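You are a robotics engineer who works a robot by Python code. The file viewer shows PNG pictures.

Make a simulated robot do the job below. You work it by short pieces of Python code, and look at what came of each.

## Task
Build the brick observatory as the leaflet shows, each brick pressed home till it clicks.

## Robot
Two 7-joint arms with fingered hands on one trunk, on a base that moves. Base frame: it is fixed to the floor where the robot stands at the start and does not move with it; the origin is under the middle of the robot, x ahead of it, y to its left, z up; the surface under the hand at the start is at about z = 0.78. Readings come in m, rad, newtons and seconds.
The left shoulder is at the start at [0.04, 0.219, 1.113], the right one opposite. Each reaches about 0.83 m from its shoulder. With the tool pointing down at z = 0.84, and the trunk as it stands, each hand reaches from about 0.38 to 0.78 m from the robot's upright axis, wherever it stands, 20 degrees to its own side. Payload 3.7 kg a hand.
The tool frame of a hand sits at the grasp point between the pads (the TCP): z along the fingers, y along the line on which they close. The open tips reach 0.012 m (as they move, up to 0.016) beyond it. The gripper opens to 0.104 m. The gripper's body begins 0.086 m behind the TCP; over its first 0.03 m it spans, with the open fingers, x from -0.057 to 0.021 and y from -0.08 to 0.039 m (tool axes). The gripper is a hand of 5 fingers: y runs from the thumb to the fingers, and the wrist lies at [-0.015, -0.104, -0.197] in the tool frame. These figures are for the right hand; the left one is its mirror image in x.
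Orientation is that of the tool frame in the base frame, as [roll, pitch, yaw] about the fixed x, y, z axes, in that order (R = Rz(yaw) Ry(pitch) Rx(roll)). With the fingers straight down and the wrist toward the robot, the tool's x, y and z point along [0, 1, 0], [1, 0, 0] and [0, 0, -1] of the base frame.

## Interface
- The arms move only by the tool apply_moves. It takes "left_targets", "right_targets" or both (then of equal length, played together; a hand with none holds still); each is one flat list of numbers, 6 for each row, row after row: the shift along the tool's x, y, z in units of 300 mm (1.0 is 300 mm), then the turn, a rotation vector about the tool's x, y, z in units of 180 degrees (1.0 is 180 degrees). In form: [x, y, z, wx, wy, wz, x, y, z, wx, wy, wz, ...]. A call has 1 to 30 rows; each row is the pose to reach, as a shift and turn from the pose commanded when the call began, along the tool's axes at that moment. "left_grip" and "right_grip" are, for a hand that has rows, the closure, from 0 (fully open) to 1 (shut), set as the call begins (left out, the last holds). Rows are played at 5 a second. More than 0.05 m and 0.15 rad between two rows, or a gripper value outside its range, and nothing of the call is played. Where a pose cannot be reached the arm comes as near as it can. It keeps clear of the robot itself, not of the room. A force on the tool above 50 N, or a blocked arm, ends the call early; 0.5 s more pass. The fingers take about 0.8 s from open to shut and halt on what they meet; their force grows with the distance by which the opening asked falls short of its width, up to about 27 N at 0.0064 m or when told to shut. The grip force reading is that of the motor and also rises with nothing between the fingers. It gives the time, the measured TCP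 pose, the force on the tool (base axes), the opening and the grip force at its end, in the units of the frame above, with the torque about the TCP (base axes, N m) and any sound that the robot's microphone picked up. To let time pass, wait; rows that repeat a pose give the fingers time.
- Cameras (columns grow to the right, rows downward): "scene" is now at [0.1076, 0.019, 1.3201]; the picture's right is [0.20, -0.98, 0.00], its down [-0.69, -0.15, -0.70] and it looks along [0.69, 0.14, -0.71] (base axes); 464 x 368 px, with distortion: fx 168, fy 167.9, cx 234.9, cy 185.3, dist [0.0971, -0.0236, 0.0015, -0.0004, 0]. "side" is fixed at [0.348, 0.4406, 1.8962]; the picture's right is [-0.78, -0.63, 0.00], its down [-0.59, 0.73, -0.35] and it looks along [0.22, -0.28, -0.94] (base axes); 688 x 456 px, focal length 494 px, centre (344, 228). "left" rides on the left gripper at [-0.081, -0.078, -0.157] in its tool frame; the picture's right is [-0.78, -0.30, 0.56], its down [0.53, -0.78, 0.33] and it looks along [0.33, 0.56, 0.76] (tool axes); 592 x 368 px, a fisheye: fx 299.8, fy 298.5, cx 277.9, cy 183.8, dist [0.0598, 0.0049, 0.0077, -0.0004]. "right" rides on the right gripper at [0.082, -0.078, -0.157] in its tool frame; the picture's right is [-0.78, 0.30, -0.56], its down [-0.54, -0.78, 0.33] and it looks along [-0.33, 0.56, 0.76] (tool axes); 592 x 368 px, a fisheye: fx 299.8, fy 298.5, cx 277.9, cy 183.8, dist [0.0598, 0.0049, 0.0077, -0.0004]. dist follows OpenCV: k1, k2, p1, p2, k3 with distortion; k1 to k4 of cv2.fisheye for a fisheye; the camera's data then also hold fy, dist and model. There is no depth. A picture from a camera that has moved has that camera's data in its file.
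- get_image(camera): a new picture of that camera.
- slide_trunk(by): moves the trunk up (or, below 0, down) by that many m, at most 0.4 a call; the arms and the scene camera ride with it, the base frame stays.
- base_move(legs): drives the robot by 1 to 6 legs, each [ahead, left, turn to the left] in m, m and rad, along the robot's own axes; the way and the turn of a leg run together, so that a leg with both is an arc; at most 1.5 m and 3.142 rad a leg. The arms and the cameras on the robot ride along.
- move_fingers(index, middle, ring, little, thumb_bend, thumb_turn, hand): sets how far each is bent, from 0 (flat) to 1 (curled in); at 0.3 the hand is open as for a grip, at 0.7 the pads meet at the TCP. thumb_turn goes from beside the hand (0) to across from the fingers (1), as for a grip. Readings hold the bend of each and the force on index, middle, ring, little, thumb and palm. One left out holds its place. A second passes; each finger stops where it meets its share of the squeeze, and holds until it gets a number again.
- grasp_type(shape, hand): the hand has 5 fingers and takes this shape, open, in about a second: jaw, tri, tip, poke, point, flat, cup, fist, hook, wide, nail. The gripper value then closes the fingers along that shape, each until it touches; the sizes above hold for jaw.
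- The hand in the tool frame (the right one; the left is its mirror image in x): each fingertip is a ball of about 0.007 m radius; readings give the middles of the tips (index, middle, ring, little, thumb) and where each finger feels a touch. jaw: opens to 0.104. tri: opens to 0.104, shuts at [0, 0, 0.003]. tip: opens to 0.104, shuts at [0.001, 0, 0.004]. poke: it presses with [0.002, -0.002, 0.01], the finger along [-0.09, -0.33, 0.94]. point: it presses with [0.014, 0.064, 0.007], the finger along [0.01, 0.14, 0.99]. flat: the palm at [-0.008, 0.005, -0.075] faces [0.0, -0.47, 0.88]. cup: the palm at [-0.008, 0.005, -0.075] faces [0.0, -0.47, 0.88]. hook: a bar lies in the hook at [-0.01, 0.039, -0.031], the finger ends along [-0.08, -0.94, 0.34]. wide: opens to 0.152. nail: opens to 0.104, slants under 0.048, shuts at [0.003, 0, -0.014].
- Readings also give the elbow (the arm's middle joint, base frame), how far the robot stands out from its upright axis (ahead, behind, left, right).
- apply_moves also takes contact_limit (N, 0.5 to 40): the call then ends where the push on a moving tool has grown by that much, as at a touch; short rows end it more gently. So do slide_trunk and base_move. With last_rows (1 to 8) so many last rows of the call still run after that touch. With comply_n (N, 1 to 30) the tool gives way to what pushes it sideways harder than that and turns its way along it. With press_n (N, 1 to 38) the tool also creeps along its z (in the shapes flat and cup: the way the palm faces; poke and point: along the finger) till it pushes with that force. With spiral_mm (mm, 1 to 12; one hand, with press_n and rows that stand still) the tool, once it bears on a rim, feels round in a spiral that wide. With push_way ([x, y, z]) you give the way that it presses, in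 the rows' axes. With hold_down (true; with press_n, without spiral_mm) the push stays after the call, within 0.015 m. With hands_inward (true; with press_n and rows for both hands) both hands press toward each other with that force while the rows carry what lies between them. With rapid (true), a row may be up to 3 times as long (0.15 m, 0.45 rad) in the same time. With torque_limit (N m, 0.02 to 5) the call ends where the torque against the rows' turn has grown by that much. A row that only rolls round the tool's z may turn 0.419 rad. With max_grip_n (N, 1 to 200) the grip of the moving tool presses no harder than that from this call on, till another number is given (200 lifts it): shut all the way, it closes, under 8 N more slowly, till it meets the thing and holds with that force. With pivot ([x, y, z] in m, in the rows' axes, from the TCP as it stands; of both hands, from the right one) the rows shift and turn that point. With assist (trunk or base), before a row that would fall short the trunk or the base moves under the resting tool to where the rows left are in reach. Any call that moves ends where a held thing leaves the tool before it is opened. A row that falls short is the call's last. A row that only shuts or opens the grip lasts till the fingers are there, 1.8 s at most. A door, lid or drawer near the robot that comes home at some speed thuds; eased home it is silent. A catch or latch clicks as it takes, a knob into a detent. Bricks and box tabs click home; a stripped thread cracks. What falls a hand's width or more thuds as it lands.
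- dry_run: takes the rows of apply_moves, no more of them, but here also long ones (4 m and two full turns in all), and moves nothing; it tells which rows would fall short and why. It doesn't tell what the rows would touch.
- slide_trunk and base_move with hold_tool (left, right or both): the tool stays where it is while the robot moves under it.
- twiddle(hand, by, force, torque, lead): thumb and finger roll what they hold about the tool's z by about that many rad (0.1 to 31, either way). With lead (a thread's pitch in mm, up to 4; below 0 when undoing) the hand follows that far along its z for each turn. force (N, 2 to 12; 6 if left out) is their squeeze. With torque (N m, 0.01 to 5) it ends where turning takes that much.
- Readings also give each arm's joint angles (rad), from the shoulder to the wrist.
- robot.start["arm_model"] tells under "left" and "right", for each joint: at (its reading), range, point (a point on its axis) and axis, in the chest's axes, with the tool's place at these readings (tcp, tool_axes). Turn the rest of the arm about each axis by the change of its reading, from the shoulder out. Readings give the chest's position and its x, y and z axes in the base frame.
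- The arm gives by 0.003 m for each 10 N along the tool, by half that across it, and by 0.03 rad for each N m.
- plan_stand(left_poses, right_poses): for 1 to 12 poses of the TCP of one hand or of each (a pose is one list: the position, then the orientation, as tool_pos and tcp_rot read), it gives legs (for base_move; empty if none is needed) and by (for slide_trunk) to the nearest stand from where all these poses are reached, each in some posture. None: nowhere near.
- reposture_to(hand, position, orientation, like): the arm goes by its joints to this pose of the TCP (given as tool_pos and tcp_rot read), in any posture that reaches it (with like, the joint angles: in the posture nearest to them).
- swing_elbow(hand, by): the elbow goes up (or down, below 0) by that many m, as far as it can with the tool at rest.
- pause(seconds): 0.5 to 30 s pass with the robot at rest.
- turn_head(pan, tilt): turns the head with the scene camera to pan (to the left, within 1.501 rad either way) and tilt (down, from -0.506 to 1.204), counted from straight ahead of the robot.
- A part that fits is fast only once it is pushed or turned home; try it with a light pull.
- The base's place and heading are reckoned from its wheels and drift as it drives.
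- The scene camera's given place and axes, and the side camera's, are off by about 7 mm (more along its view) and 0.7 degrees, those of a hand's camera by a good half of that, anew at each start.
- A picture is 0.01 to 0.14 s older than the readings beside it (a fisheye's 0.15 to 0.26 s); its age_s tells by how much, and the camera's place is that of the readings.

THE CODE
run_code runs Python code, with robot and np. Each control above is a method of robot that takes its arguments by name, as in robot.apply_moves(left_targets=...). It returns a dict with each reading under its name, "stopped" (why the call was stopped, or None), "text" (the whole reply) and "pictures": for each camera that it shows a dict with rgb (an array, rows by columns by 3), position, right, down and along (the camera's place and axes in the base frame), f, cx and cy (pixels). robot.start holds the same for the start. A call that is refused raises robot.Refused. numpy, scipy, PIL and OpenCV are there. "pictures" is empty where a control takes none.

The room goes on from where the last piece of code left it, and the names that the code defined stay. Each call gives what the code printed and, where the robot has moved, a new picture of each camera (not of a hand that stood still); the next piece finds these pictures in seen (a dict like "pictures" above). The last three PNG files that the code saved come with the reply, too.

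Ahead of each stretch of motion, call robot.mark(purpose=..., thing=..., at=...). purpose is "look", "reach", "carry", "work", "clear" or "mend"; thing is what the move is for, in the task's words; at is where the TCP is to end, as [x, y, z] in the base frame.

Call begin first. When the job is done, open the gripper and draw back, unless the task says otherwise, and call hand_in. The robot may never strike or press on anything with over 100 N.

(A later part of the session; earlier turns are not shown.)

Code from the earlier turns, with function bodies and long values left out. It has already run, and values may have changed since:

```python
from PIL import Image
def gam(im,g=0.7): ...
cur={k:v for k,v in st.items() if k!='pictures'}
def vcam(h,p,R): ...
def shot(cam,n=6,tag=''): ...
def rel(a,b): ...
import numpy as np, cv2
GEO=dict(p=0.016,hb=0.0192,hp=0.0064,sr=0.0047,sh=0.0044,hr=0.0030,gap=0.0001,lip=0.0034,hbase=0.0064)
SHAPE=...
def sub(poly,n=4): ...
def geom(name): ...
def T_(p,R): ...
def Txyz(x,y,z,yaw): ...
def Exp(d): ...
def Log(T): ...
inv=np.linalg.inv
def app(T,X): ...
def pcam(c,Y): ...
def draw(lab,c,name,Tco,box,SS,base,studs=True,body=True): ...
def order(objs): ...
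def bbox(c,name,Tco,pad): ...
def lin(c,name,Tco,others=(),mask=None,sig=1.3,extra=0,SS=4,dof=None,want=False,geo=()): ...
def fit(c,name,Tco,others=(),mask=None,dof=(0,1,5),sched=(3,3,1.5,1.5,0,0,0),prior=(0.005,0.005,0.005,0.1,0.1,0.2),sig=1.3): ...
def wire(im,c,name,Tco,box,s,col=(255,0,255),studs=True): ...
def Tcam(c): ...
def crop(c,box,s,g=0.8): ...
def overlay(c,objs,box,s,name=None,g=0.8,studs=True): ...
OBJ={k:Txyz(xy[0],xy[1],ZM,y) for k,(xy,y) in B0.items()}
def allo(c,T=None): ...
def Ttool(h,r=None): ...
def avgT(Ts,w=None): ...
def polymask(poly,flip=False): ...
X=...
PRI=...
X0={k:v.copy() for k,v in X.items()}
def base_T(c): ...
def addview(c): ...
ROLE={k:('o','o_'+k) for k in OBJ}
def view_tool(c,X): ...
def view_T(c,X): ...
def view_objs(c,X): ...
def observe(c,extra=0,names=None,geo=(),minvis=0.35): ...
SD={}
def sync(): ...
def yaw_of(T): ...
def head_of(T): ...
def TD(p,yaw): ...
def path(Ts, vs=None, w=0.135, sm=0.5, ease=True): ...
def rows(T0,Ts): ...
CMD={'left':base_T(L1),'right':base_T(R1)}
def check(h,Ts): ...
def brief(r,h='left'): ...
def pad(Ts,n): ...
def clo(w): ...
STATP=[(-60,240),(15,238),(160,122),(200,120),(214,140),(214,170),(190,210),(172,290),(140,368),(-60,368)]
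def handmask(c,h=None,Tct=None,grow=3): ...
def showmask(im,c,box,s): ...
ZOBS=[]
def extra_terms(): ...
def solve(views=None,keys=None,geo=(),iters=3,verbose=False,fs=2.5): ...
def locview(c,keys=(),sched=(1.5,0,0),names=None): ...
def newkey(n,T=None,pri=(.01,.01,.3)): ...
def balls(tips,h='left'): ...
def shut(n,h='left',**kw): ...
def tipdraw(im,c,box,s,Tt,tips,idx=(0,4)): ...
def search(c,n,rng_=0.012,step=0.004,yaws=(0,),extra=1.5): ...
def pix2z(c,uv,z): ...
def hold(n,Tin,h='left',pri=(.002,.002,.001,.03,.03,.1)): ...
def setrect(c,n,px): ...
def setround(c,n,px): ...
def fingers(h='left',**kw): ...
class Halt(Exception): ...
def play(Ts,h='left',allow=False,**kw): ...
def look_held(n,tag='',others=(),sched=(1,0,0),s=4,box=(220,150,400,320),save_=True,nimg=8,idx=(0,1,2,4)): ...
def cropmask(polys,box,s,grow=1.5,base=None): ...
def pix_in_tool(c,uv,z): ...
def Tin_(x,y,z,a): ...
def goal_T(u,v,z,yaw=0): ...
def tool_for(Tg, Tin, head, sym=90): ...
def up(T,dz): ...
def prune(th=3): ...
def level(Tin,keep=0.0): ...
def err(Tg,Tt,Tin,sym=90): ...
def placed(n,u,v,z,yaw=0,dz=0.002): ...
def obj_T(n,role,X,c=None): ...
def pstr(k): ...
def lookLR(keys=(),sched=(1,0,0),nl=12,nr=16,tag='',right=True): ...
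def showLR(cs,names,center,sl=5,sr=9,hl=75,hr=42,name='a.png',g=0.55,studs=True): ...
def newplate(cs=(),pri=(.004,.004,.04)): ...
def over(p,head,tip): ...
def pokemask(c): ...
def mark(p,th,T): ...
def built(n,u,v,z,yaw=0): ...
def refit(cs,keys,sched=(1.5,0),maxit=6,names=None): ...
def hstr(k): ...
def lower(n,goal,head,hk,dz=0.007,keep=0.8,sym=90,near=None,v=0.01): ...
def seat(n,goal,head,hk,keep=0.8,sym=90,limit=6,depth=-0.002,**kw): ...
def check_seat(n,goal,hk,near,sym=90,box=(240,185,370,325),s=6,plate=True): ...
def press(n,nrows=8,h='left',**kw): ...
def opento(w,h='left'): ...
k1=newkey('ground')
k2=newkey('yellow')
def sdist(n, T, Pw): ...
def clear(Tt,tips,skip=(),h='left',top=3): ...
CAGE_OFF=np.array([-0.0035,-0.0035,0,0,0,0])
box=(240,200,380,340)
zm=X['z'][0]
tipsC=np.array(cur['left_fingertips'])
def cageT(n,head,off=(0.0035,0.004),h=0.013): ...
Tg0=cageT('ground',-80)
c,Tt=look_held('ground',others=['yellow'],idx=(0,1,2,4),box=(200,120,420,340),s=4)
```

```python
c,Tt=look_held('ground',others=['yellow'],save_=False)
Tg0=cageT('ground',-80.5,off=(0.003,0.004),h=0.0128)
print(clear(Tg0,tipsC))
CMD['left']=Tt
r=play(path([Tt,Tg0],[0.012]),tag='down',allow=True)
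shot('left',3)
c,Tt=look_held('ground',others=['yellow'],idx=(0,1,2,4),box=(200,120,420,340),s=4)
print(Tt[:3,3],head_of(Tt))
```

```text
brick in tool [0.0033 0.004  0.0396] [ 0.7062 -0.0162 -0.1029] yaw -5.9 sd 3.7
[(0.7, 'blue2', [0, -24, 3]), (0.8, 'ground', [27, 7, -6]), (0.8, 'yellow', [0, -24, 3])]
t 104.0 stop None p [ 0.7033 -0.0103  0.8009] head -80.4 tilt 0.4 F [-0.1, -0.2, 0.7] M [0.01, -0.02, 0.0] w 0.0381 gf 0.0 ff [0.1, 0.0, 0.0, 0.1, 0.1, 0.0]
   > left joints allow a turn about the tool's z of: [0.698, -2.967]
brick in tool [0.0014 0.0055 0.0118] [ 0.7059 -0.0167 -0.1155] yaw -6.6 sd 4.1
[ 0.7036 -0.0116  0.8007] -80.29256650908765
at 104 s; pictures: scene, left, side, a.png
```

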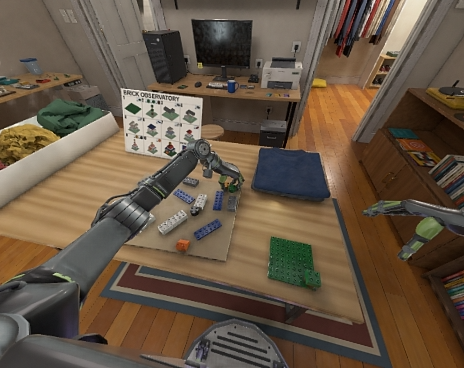

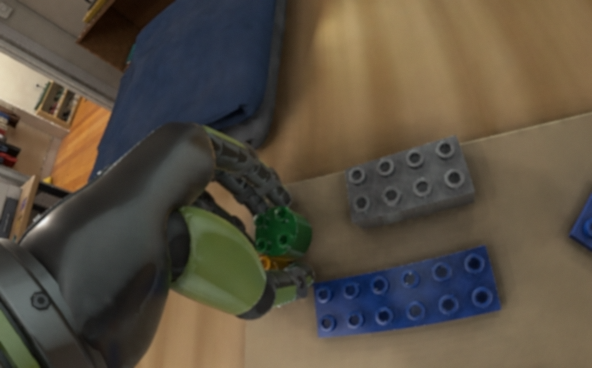

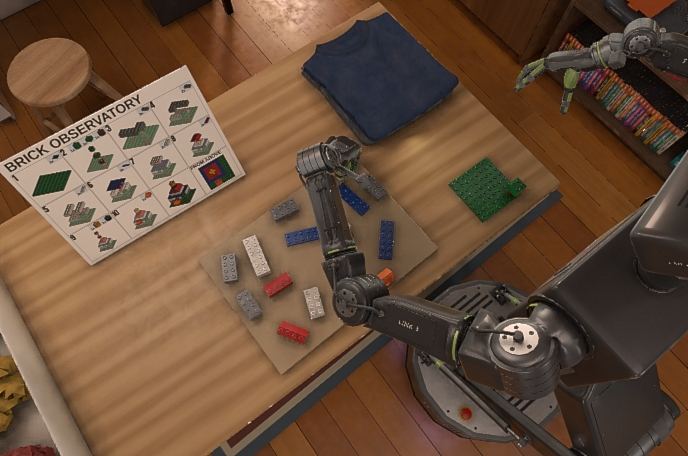

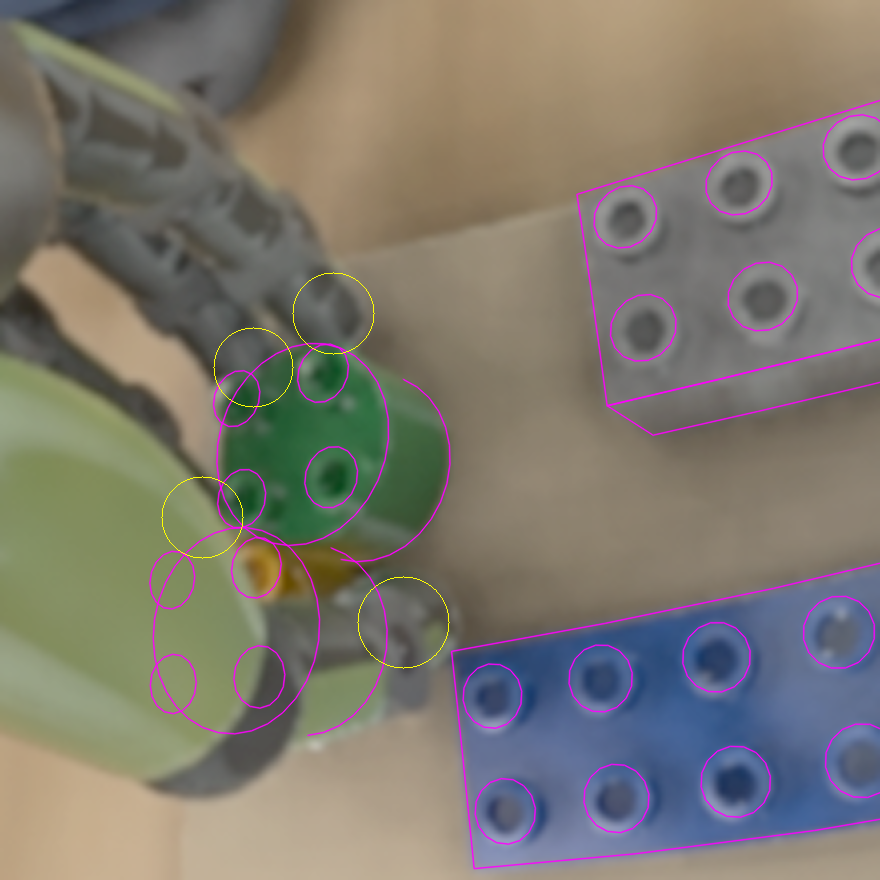

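```python
CMD['left']=Tt
r=fingers(index=0.607,middle=0.595,thumb_bend=0.68)
print(r.get('left_touch'))
shot('left',3)
c,Tt=look_held('ground',others=[],idx=(0,1,2,4),box=(200,120,420,340),s=4)
print(Tt[:3,3],head_of(Tt))
```

```text
t 105.3 stop None p [ 0.703  -0.0104  0.8014] head -80.4 tilt 0.3 F [0.1, 0.3, 0.3] M [-0.01, 0.03, 0.01] w 0.0174 gf 1.5 ff [0.1, 1.2, 0.2, 0.0, 1.3, 0.0]
   > left_mean force: [-0.39, 0.04, 1.06]
   > left_touch: [-, [0.0097, 0.0199, 0.0036], -, -, [-0.0008, -0.009, 0.0043]]
   > right_mean force: [-0.12, 0.03, 0.37]
[[-6.6, 19.6, 4.1], [11.0, 22.6, 4.0], [27.3, 8.0, -0.3], [36.1, -8.1, -62.2], [-2.3, -12.6, 4.1]] [0.6, 0.58, 0.7, 0.96, 0.68, 1.0]
[None, [0.0097, 0.0199, 0.0036], None, None, [-0.0008, -0.009, 0.0043]]
brick in tool [0.0017 0.0057 0.0123] [ 0.7062 -0.017  -0.0643] yaw -3.7 sd 2.2
[ 0.7036 -0.0117  0.8011] -80.31915795555003
at 105 s; pictures: scene, left, side, a.png
```

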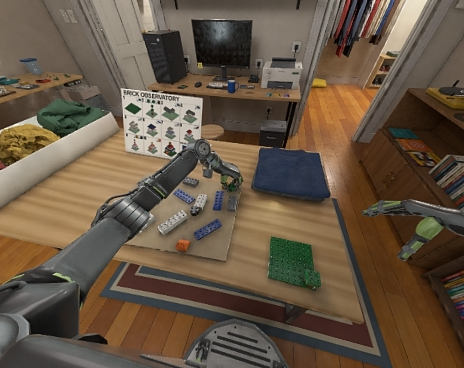

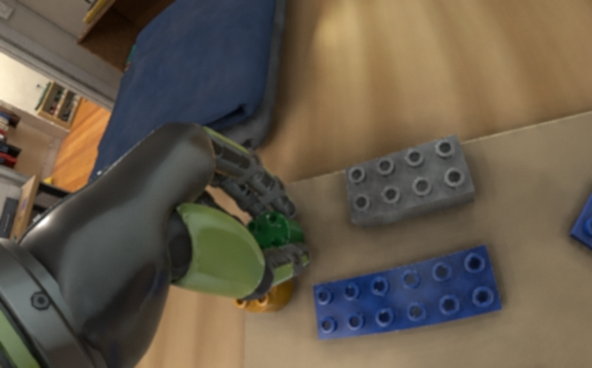

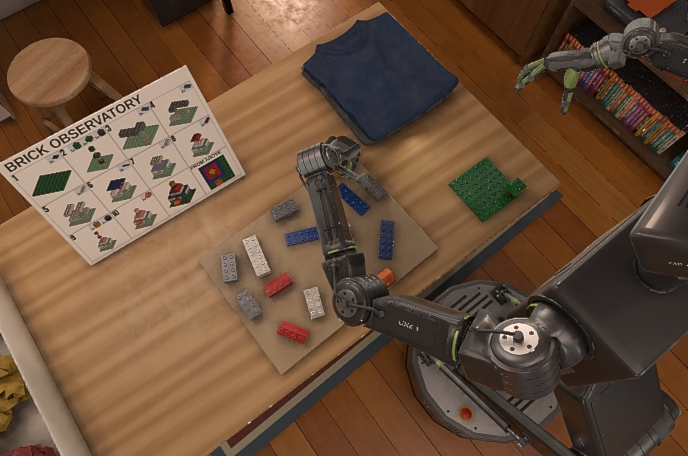

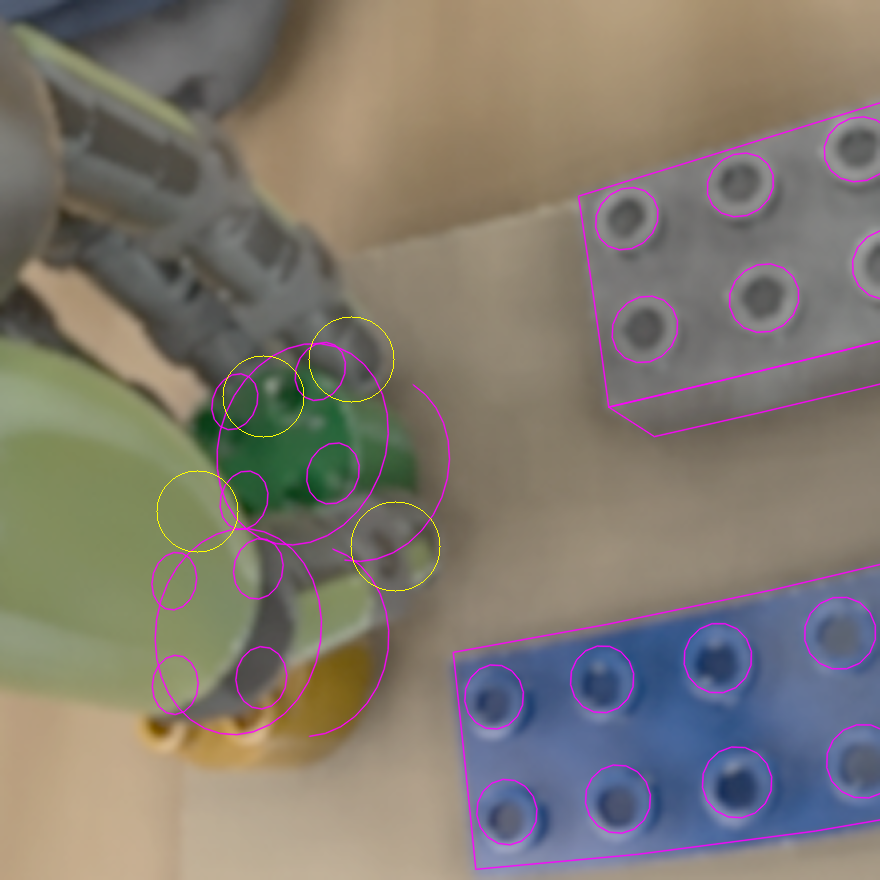

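```python
c=shot('left',16); c['mask']=handmask(c,grow=1); k=newkey('ground'); ky=newkey('yellow'); addview(c)
locview(c,[],sched=(0,0))
print(search(c,'ground',0.009,0.003,yaws=(-30,-15,0,15,30),extra=0.5))
print(search(c,'yellow',0.012,0.004,yaws=(-20,0,20),extra=0.5))
refit([c],[k,ky],(0.5,0),6)
Tt=view_tool(c,X); print((inv(Tt)@OBJ['ground'])[:3,3],yaw_of(OBJ['ground']),X[ky])
box=(235,190,335,320)
im=overlay(c,view_objs(c,X),box,7,g=0.5); tipdraw(im,c,box,7,Tt,cur['left_fingertips'],(0,1,2,4))
Image.fromarray(np.hstack([crop(c,box,7,0.5),im])).save('a.png')
```

```text
(0.4498476677761959, np.float64(-0.005999999999999999), np.float64(-0.009), 30)
(0.23857392462679453, np.float64(0.004), np.float64(0.004), 0)
[-0.0041  0.0155  0.0118] 26.170975494027545 [ 0.7272  0.0121 -0.1521]
at 105 s; pictures: a.png
```

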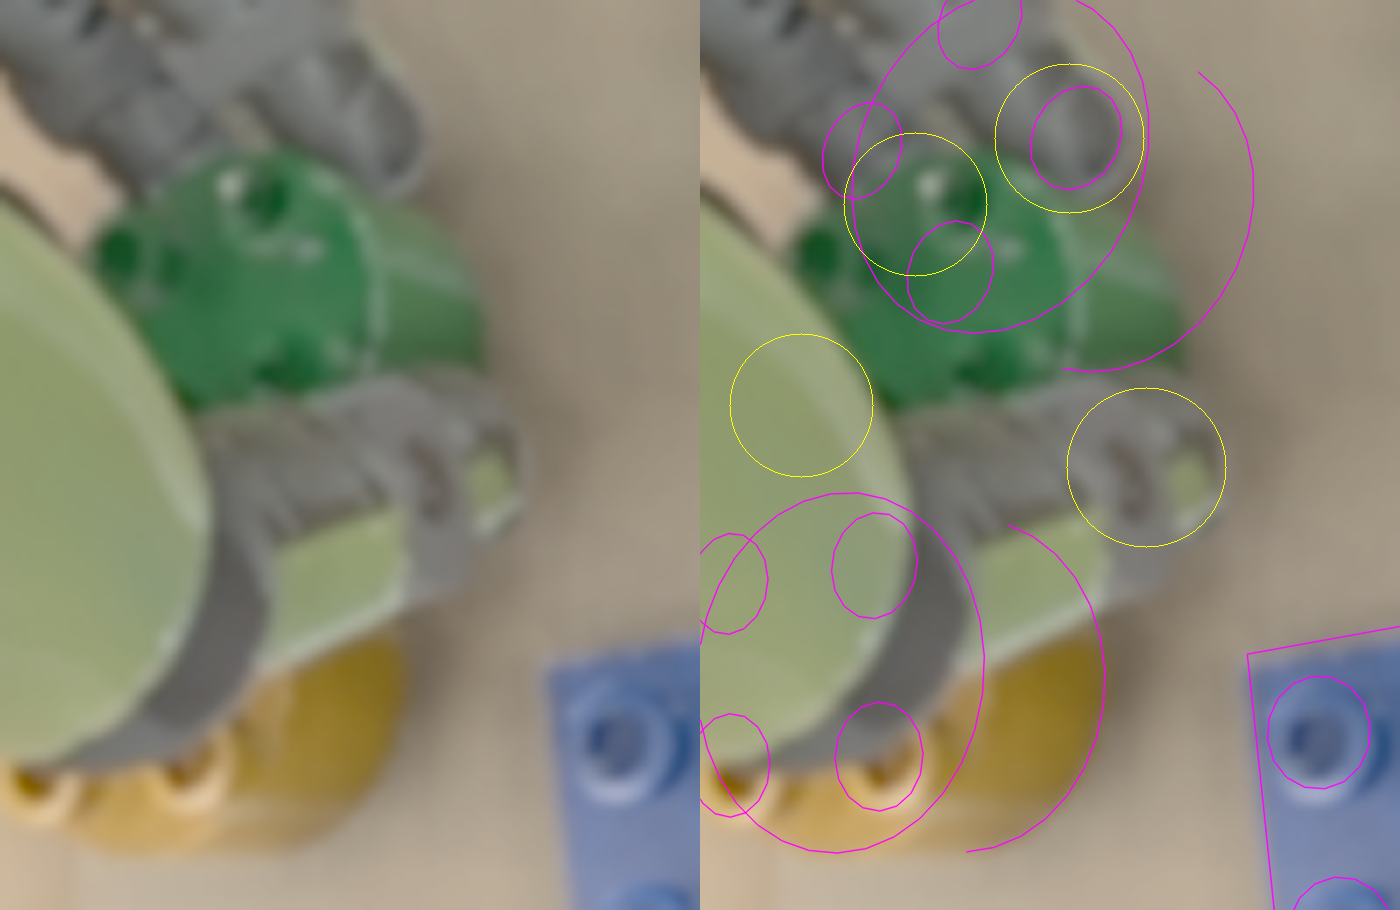

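```python
def setstuds(c,n,pa,pb,z=0.0192+0.003):
    # pa,pb: two diagonal studs (pixels)
    k=ROLE[n][1]; A=pix2z(c,pa,X['z'][0]+z); B=pix2z(c,pb,X['z'][0]+z); d=B-A
    X[k][:]=[*((A+B)/2)[:2],np.arctan2(d[1],d[0])-np.pi/4]; X[k][2]=(X[k][2]+np.pi/4)%(np.pi/2)-np.pi/4; X0[k]=X[k].copy(); print(np.linalg.norm(d))
setstuds(c,'ground',np.array((251.6,225.9)),np.array((276.6,243.8))); sync()
Tt=view_tool(c,X); print((inv(Tt)@OBJ['ground'])[:3,3],yaw_of(OBJ['ground']))
refit([c],[k,ky],(0,),4)
Tt=view_tool(c,X); print((inv(Tt)@OBJ['ground'])[:3,3],yaw_of(OBJ['ground']),X[ky])
im=overlay(c,view_objs(c,X),box,7,g=0.5); tipdraw(im,c,box,7,Tt,cur['left_fingertips'],(0,1,2,4))
Image.fromarray(np.hstack([crop(c,box,7,0.5),im])).save('a.png')
print(c['r'].keys())
```

```text
0.023447382230743087
[0.0077 0.0051 0.0119] -2.1765113352395593
[0.0071 0.0048 0.0119] -0.5099443672383824 [ 0.7272  0.0121 -0.1521]
dict_keys(['stopped', 'text', 'taken'])
at 105 s; pictures: a.png
```

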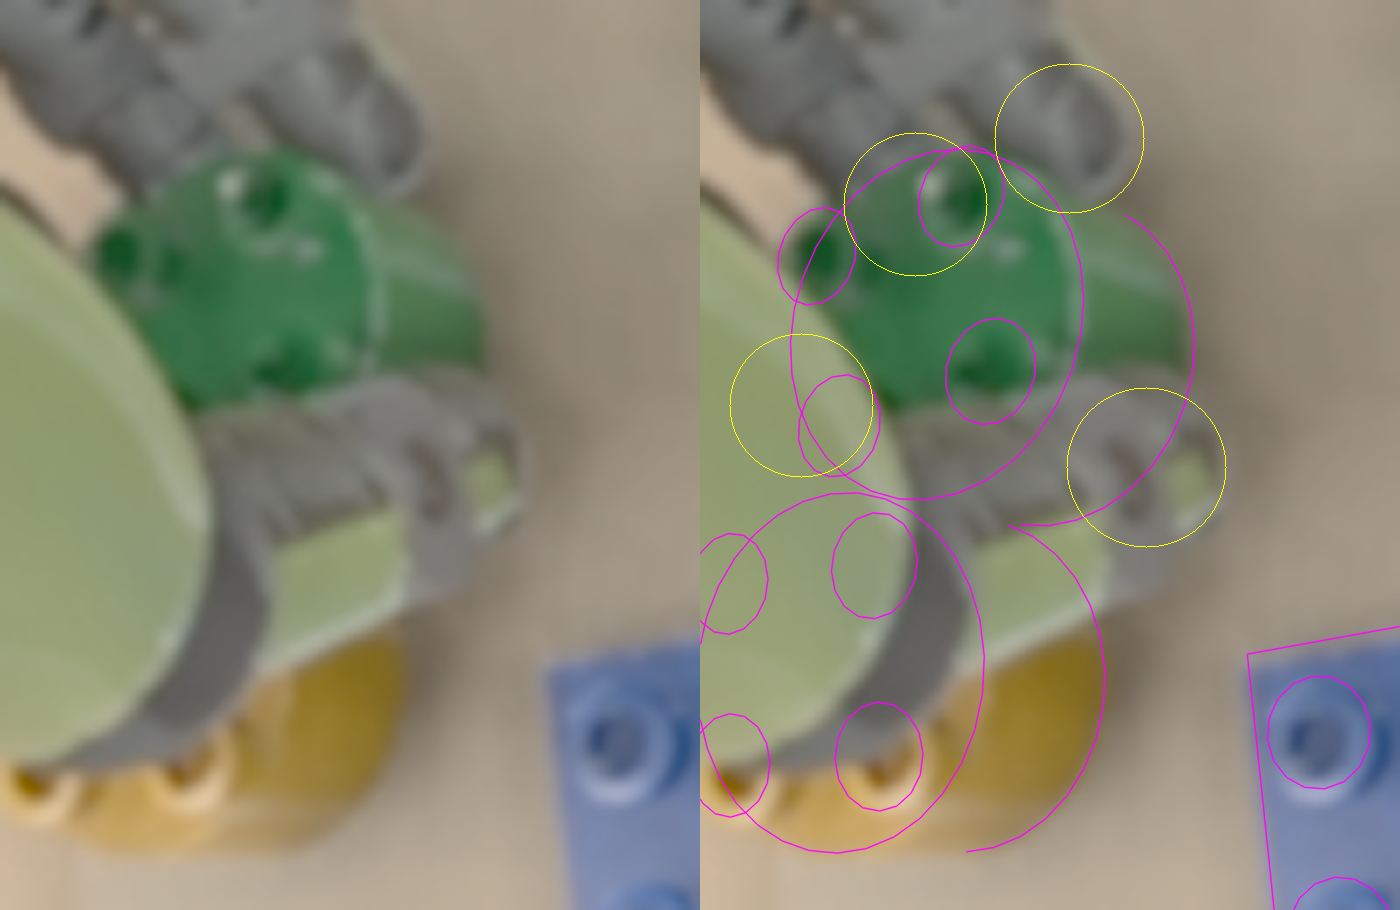

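```python
Tin0=inv(Tt)@OBJ['ground']
CMD['left']=Tt
Tgoal=goal_T(7,1,0.0384,0)
mark('carry','green round brick',tool_for(Tgoal,Tin0,-94))
r=play([up(Tt,z) for z in (0.002,0.005,0.010,0.017,0.026,0.035)],allow=True,tag='lift')
print(r.get('left_touch'),(np.array(r['left_fingertips'])*1e3).round(1).tolist())
shot('left',3)
hk=hold('ground',Tin0,pri=(.002,.002,.003,.06,.06,.1))
cs=lookLR([hk],right=False,nl=16,sched=()); c=cs[0]; c['mask']=handmask(c,grow=1); refit(cs,[hk,ky],(1,0))
Tt=view_tool(c,X); print(hstr(hk))
im=overlay(c,view_objs(c,X),box,7,g=0.5); tipdraw(im,c,box,7,Tt,cur['left_fingertips'],(0,1,2,4))
Image.fromarray(np.hstack([crop(c,box,7,0.5),im])).save('a.png')
```

```text
t 107.0 stop None p [ 0.7023 -0.0139  0.8357] head -80.4 tilt 0.4 F [-0.9, -0.8, 0.5] M [0.01, 0.02, -0.02] w 0.0184 gf 3.4 ff [0.1, 1.3, 2.6, 0.0, 2.9, 0.0]
   > left_touch: [-, [0.0096, 0.0213, 0.0049], [0.0242, 0.0097, 0.009], -, [0.0036, -0.0102, 0.0041]]
   > left joints allow a turn about the tool's z of: [0.698, -2.269]
[None, [0.0096, 0.0213, 0.0049], [0.0242, 0.0097, 0.009], None, [0.0036, -0.0102, 0.0041]] [[-6.6, 19.0, 2.0], [10.4, 22.8, 5.7], [28.5, 10.3, 1.2], [36.1, -8.1, -62.2], [1.9, -13.0, 4.5]]
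in hand [10.3  4.9 14.7] yaw 9.9 tilt [0.5 2.5] sd [0.5 1.  1.4]
at 107 s; pictures: scene, left, side, a.png
```

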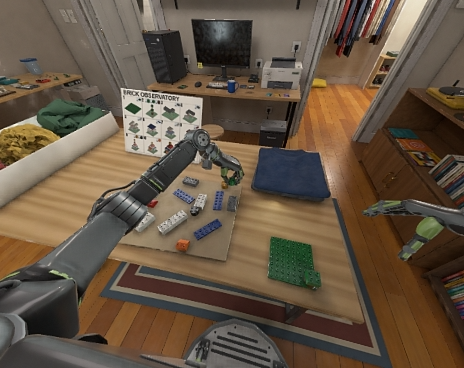

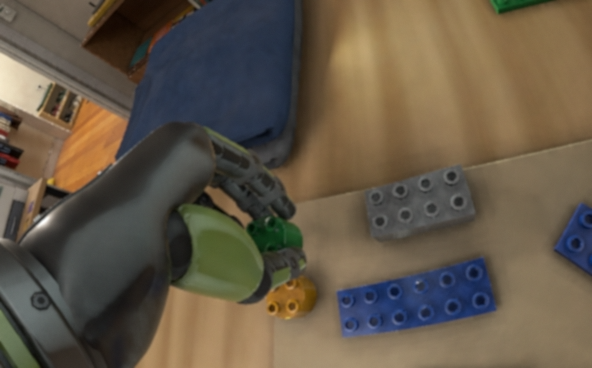

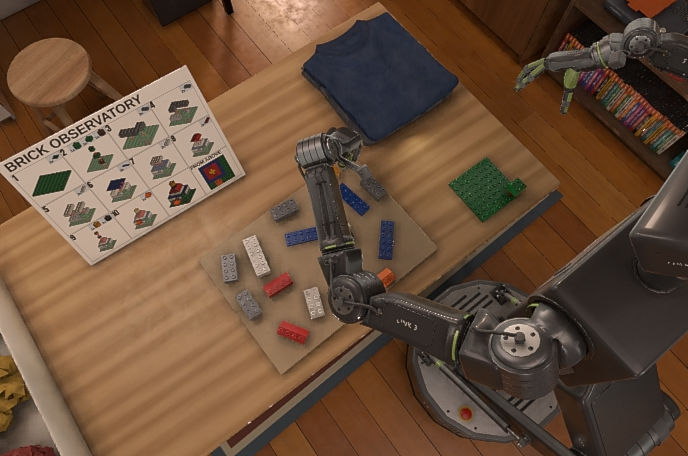

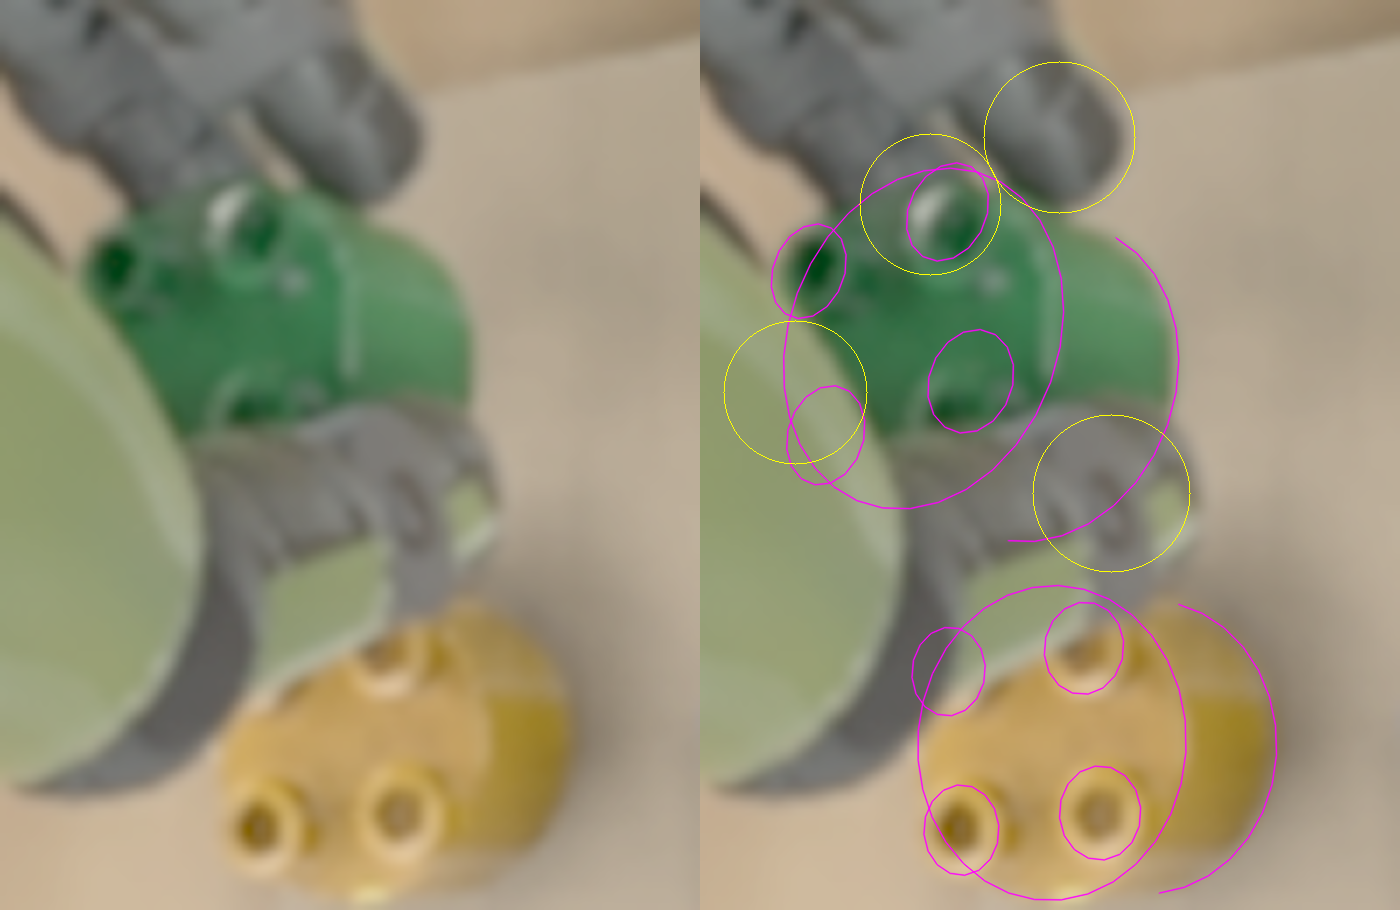

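```python
def colmask(c,poly):
    m=np.zeros(c['rgb'].shape[:2],np.uint8); cv2.fillPoly(m,[np.round(np.array(poly)*16).astype(np.int32)],1,8,4); return m>0
thumbP=[(235+x/7-.5,190+y/7-.5) for x,y in [(0,220),(110,325),(185,425),(300,410),(380,385),(460,395),(510,460),(510,560),(400,650),(230,740),(100,810),(0,810)]]
fingP=[(235+x/7-.5,190+y/7-.5) for x,y in [(0,0),(380,0),(440,130),(400,205),(345,212),(290,172),(230,168),(150,212),(100,215),(70,260),(0,220)]]
c['mask']=polymask(STATP,False)|colmask(c,thumbP)|colmask(c,fingP); GM=c['mask'].copy()
X0[hk][:3]=X[hk][:3]=[0.0092,0.0047,0.0135]; PRI[hk]=[.001,.001,.002,.08,.08,.2]
refit([c],[hk],(1,0),8); print(hstr(hk))
im=overlay(c,view_objs(c,X),box,7,g=0.5); Image.fromarray(im).save('b.png')
HV=[c]
Tin=Exp(X[hk]); goal=(7,1,0.0384,0); Tg=goal_T(*goal)
Th=up(tool_for(Tg,level(Tin,0.5),-94),0.018); print(Th[:3,3],head_of(Th))
Tt=view_tool(c,X); CMD['left']=Tt
mid=avgT([Tt,Th],[0.75,0.25]); mid[2,3]=0.868
mid2=avgT([Tt,Th],[0.1,0.9]); mid2[2,3]=0.872
P=path([Tt,mid,mid2,Th],[0.035,0.04,0.02]); print(len(P),check('left',P))
```

```text
in hand [ 9.5  4.4 12.6] yaw 11.6 tilt [5.  0.4] sd [0.5 0.7 1. ]
[ 0.3422 -0.2211  0.8555] -92.87099323779255
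15 every row is in reach
at 107 s; pictures: scene, side, b.png
```

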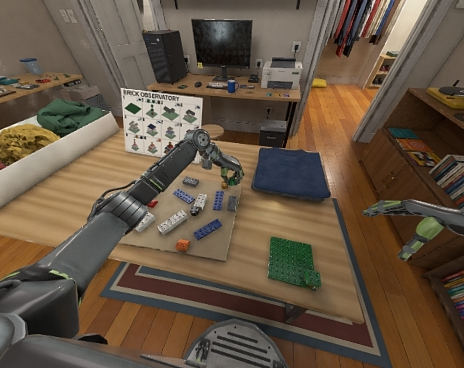

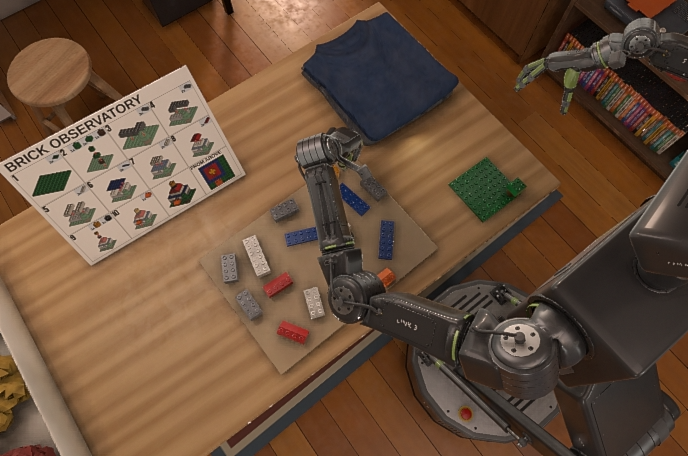

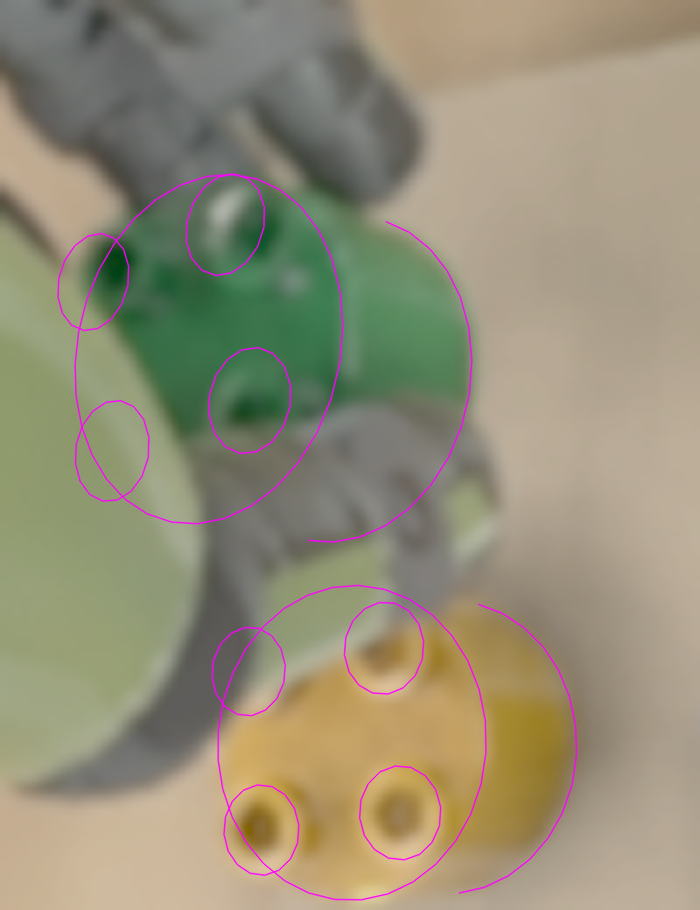

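```python
mark('carry','green round brick',up(Th,-0.018))
r=play(P,tag='carry')
print(r.get('left_touch'),(np.array(r['left_fingertips'])*1e3).round(1).tolist())
shot('left',3)
kp=newplate(); hk=hold('ground',Tin,pri=(.0015,.0015,.002,.08,.08,.2))
cs=lookLR([kp,hk],sched=(),nl=16,nr=20); cs[0]['mask']=GM.copy()
near=['plate','brown','gsq','ground']
refit(cs,[kp,hk],(1.5,1,0),8,names=near); HV=[cs[0]]
print(hstr(hk),X[kp],err(goal_T(*goal),view_tool(cs[0],X),Exp(X[hk])))
showLR(cs,near,goal_T(*goal)[:3,3]+[0,0,0.01],sl=6,sr=10,hl=65,hr=39)
a=np.array(Image.open('a.png')); showLR(cs,[],goal_T(*goal)[:3,3]+[0,0,0.01],sl=6,sr=10,hl=65,hr=39,name='b.png')
```

```text
t 110.5 stop None p [ 0.3414 -0.2225  0.8582] head -92.3 tilt 2.6 F [-0.2, 0.3, -0.8] M [-0.01, 0.02, 0.03] w 0.0174 gf 6.9 ff [2.0, 3.2, 3.3, 0.1, 6.2, 0.1]
   > left_touch: [[-0.0027, 0.0167, 0.0049], [0.0099, 0.0209, 0.0036], [0.0242, 0.0076, 0.0074], -, [0.0019, -0.0092, 0.0033]]
   > left joints allow a turn about the tool's z of: [2.094, -1.047]
[[-0.0027, 0.0167, 0.0049], [0.0099, 0.0209, 0.0036], [0.0242, 0.0076, 0.0074], None, [0.0019, -0.0092, 0.0033]] [[-6.9, 21.0, 5.4], [10.2, 22.6, 2.9], [28.0, 7.8, 1.5], [36.1, -8.1, -62.2], [1.1, -11.3, 2.1]]
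in hand [ 8.5  4.5 12.6] yaw 21.0 tilt [5.4 2.9] sd [0.6 0.8 1.1] [ 0.4111 -0.1903 -1.8226] du 3.7 dv -1.0 dz 19.1 mm, yaw -8.9, tilt (1.8 3.4)
at 110 s; pictures: scene, left, side, a.png, b.png
```

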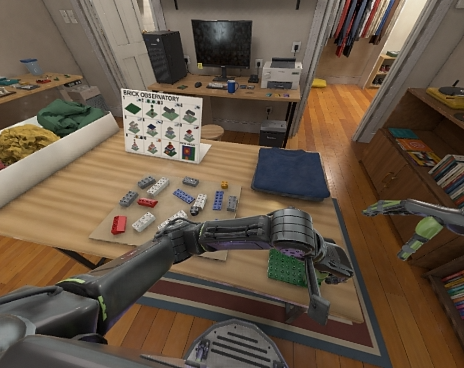

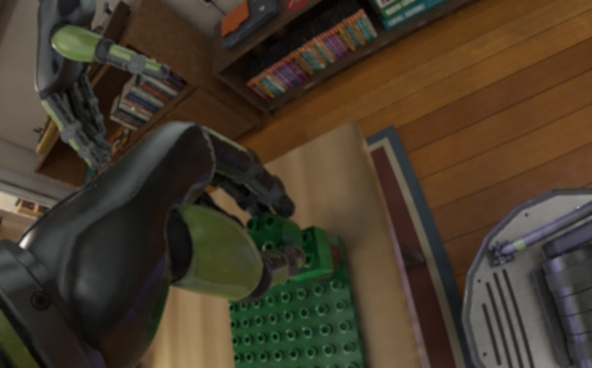

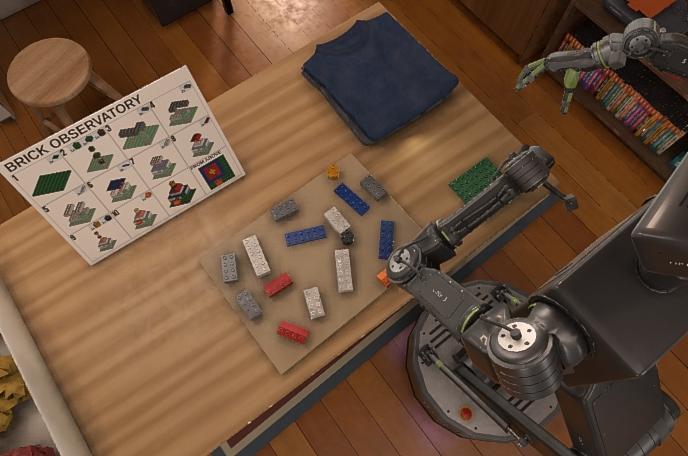

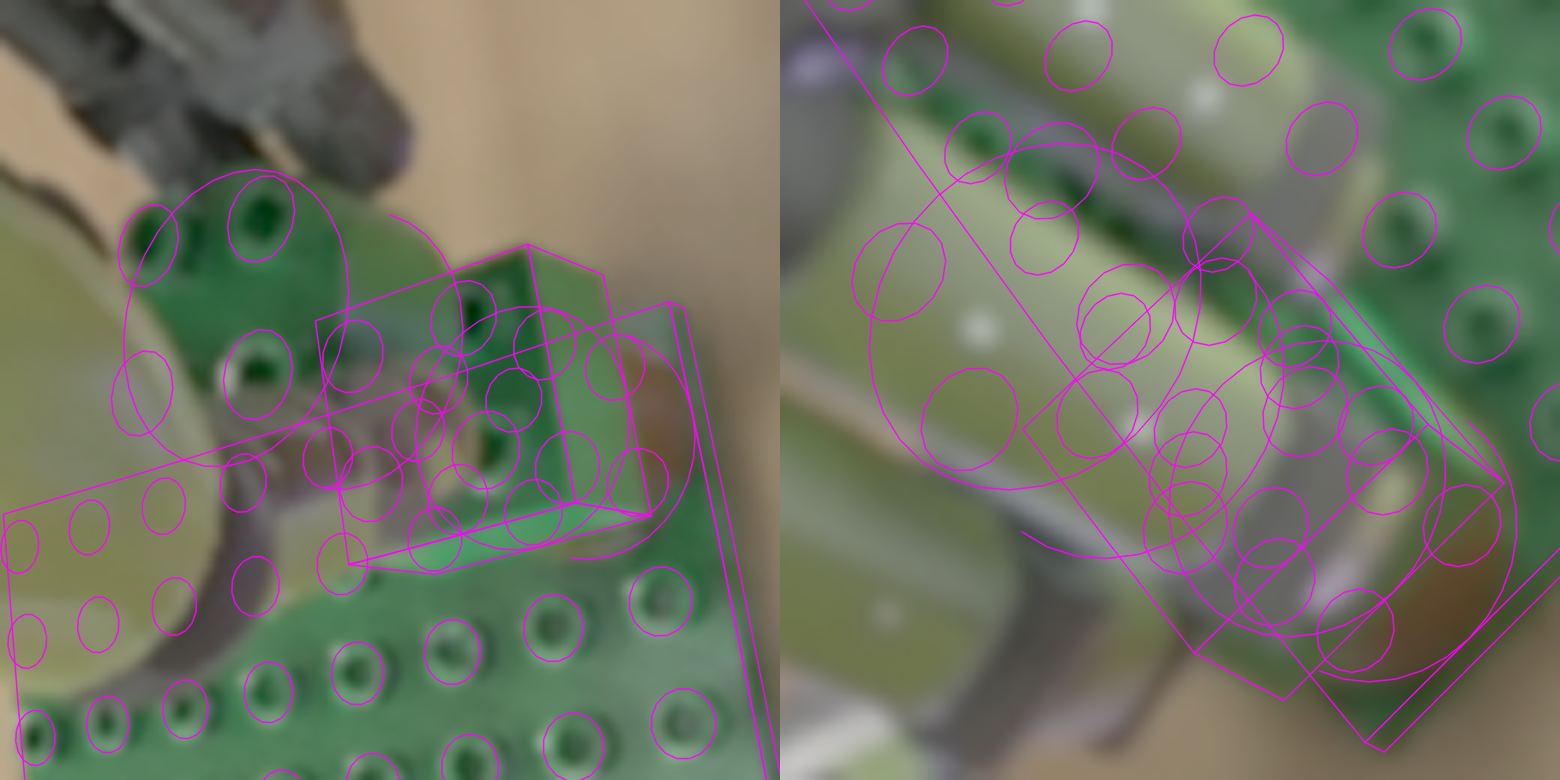

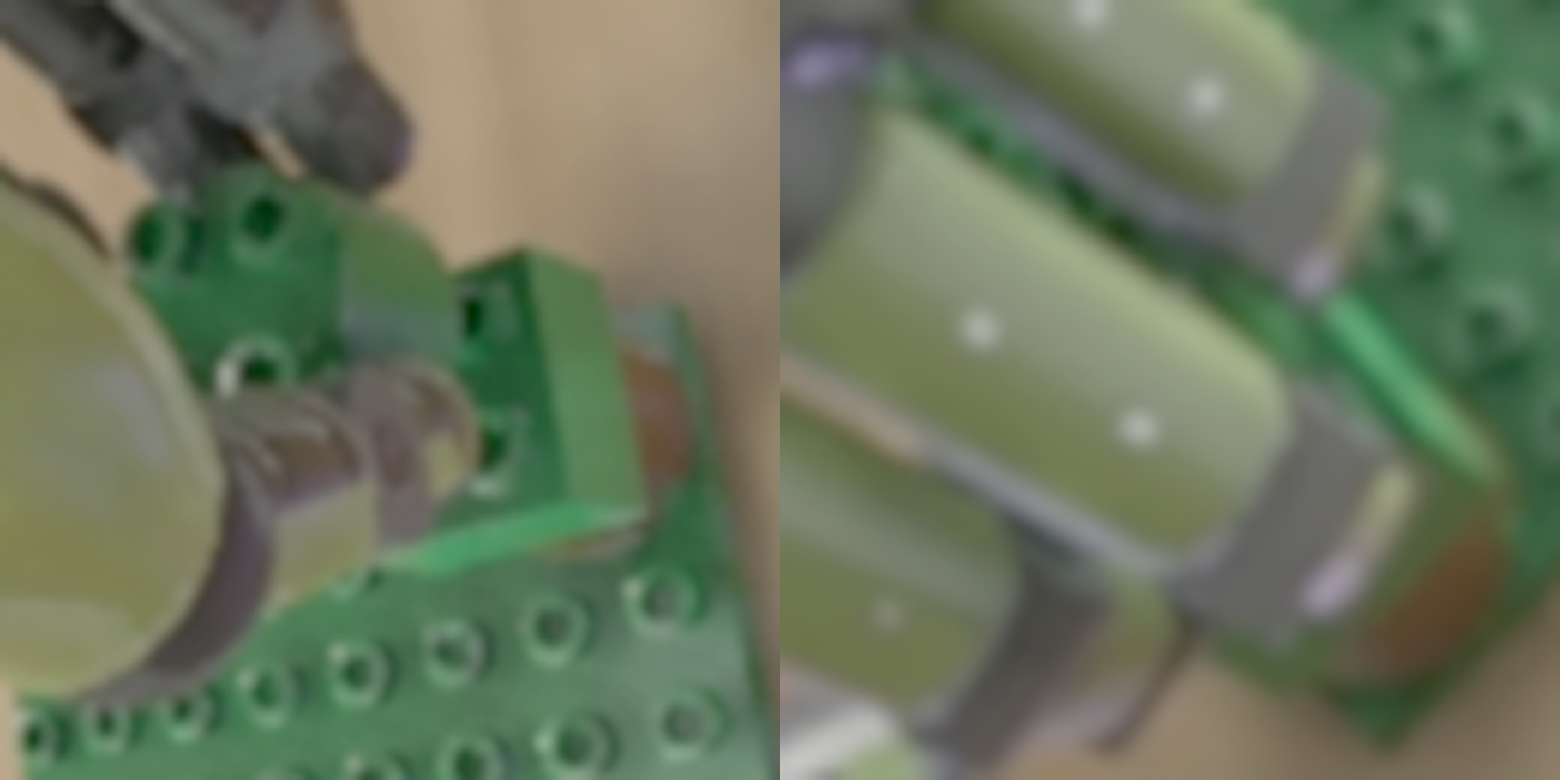

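```python
def walld(n,T,p):
    kind,nx,ny,hk_=SHAPE[n]; q=app(inv(T),np.array(p))
    if kind=='round': return np.hypot(q[0],q[1])-0.0158
    return max(abs(q[0])-(nx*0.008-0.0002),abs(q[1])-(ny*0.008-0.0002))
def touchterms(n,hk,touch=None,sig=0.0005):
    touch=cur.get('left_touch') if touch is None else touch
    pts=[t for t in (touch or [])[:5] if t is not None]
    ZOBS.append(([hk],lambda: np.array([walld(n,Exp(X[hk]),p) for p in pts])/sig)); return pts
print(len(ZOBS))
c=cs[0]
u=pcam(c,app(inv(view_T(c,X)),goal_T(*goal)[:3,3]+[0,0,0.01])).round().astype(int); print(u)
ox,oy=u-65
thumbP=[(ox+x/6-.5,oy+y/6-.5) for x,y in [(-200,0),(0,165),(100,235),(165,310),(215,392),(320,378),(400,345),(460,365),(490,430),(470,500),(420,545),(300,610),(200,670),(80,710),(-200,720)]]
fingP=[(ox+x/6-.5,oy+y/6-.5) for x,y in [(-200,-100),(340,-100),(425,130),(405,185),(355,203),(300,178),(245,158),(200,185),(150,203),(120,225),(105,255),(0,190),(-200,100)]]
GM=polymask(STATP,False)|colmask(c,thumbP)|colmask(c,fingP); c['mask']=GM.copy()
pts=touchterms('ground',hk); PRI[hk]=[.003,.003,.003,.1,.1,.3]
refit(cs,[kp,hk],(1,0),8,names=near)
print(hstr(hk),X[kp],err(goal_T(*goal),view_tool(cs[0],X),Exp(X[hk])),[round(walld('ground',Exp(X[hk]),p)*1e3,2) for p in pts],np.degrees(SD[hk][3:]))
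box=(240,195,345,285)
a=overlay(c,[o for o in view_objs(c,X) if o[0] in('ground',)],box,7,g=0.5); b=overlay(c,[o for o in view_objs(c,X) if o[0] in('gsq',)],box,7,g=0.5)
Image.fromarray(np.hstack([a,b])).save('a.png')
```

```text
0
[291 250]
in hand [ 8.1  4.7 12.1] yaw 22.3 tilt [5.7 2.2] sd [0.3 0.3 0.5] [ 0.411  -0.1903 -1.8224] du 4.0 dv -1.3 dz 19.5 mm, yaw -10.2, tilt (1.0 3.5) [np.float64(0.66), np.float64(0.09), np.float64(-0.07), np.float64(0.07)] [1.0493 1.1893 1.5985]
at 110 s; pictures: a.png
```

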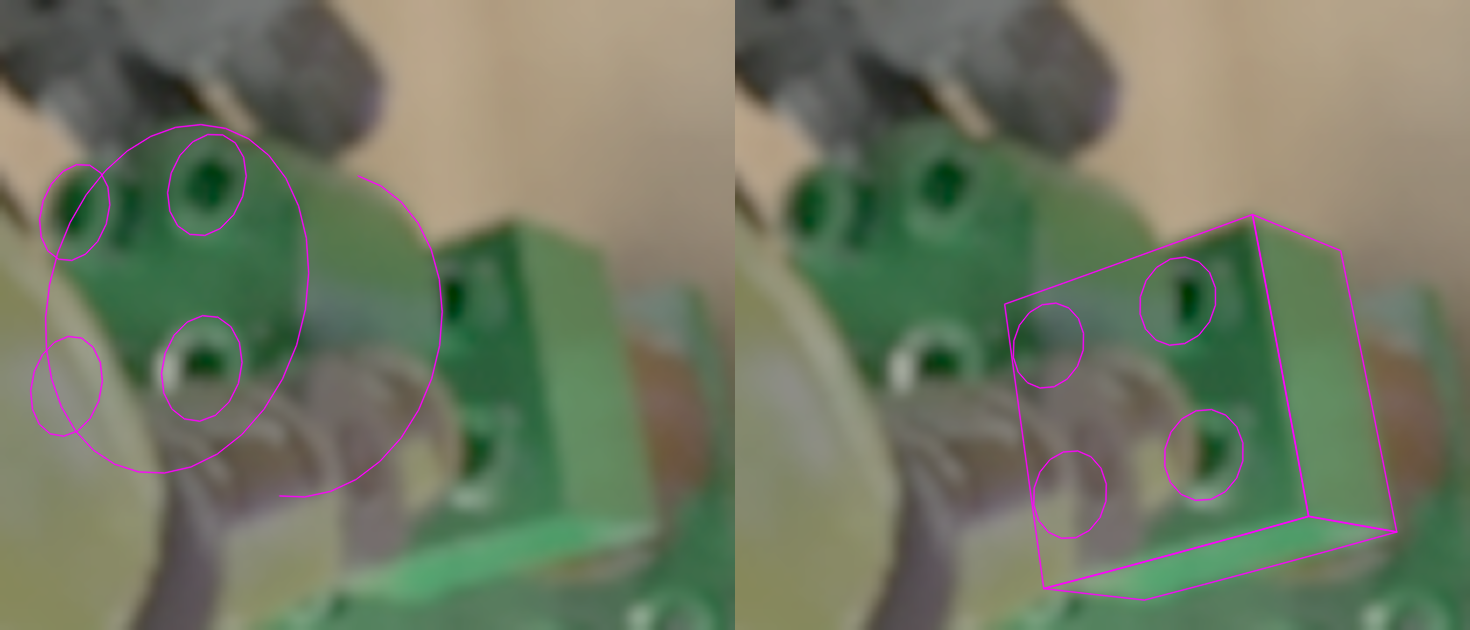

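```python
_handmask=handmask; MASKOV=None
def handmask(c,h=None,Tct=None,grow=3):
    if MASKOV is not None and h is None and c['cam']=='left': return MASKOV.copy()
    return _handmask(c,h,Tct,grow)
MASKOV=GM
HV=[cs[0]]
Tg=goal_T(*goal); Tin=Exp(X[hk]); Tt=view_tool(HV[-1],X); CMD['left']=Tt
tgt=up(tool_for(Tg,level(Tin,0.9),-85,90),0.0075); print(tgt[:3,3],head_of(tgt))
r=play(path([Tt,tgt],[0.008],w=0.07),tag='lower')
shot('left',3)
ZOBS.clear(); hk=hold('ground',Tin,pri=(.0005,.0005,.0007,.02,.02,.1)); pts=touchterms('ground',hk)
cs=lookLR([hk],right=False,nl=20,sched=()); c=cs[0]; HV.append(c); refit(cs,[hk],(1,0),6,names=near)
print(hstr(hk),X[kp],err(goal_T(*goal),view_tool(cs[0],X),Exp(X[hk])),[round(float(walld('ground',Exp(X[hk]),p))*1e3,2) for p in pts],np.degrees(SD[hk][3:]))
a=overlay(c,[o for o in view_objs(c,X) if o[0] in('ground',)],box,7,g=0.5); b=overlay(c,[o for o in view_objs(c,X) if o[0] in('gsq',)],box,7,g=0.5)
Image.fromarray(np.hstack([a,b])).save('a.png')
```

```text
[ 0.3428 -0.2211  0.844 ] -82.20314310859283
t 112.0 stop None p [ 0.342  -0.2199  0.8433] head -82.6 tilt 5.4 F [0.0, -0.1, -0.2] M [-0.01, -0.02, 0.0] w 0.0182 gf 6.7 ff [1.6, 2.4, 3.8, 0.1, 5.8, 0.0]
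   > left_touch: [[-0.0034, 0.0174, 0.0034], [0.0104, 0.0225, 0.0039], [0.0242, 0.0089, 0.005], -, [0.0019, -0.0096, 0.0025]]
   > left joints allow a turn about the tool's z of: [2.443, -0.873]
in hand [ 7.9  5.2 12.1] yaw 22.4 tilt [5.7 2.2] sd [0.3 0.3 0.5] [ 0.411  -0.1903 -1.8224] du 1.0 dv -0.9 dz 6.5 mm, yaw -0.5, tilt (0.2 0.7) [1.19, 1.22, 0.04, 0.87] [0.8974 1.0601 1.9468]
at 112 s; pictures: scene, left, side, a.png
```

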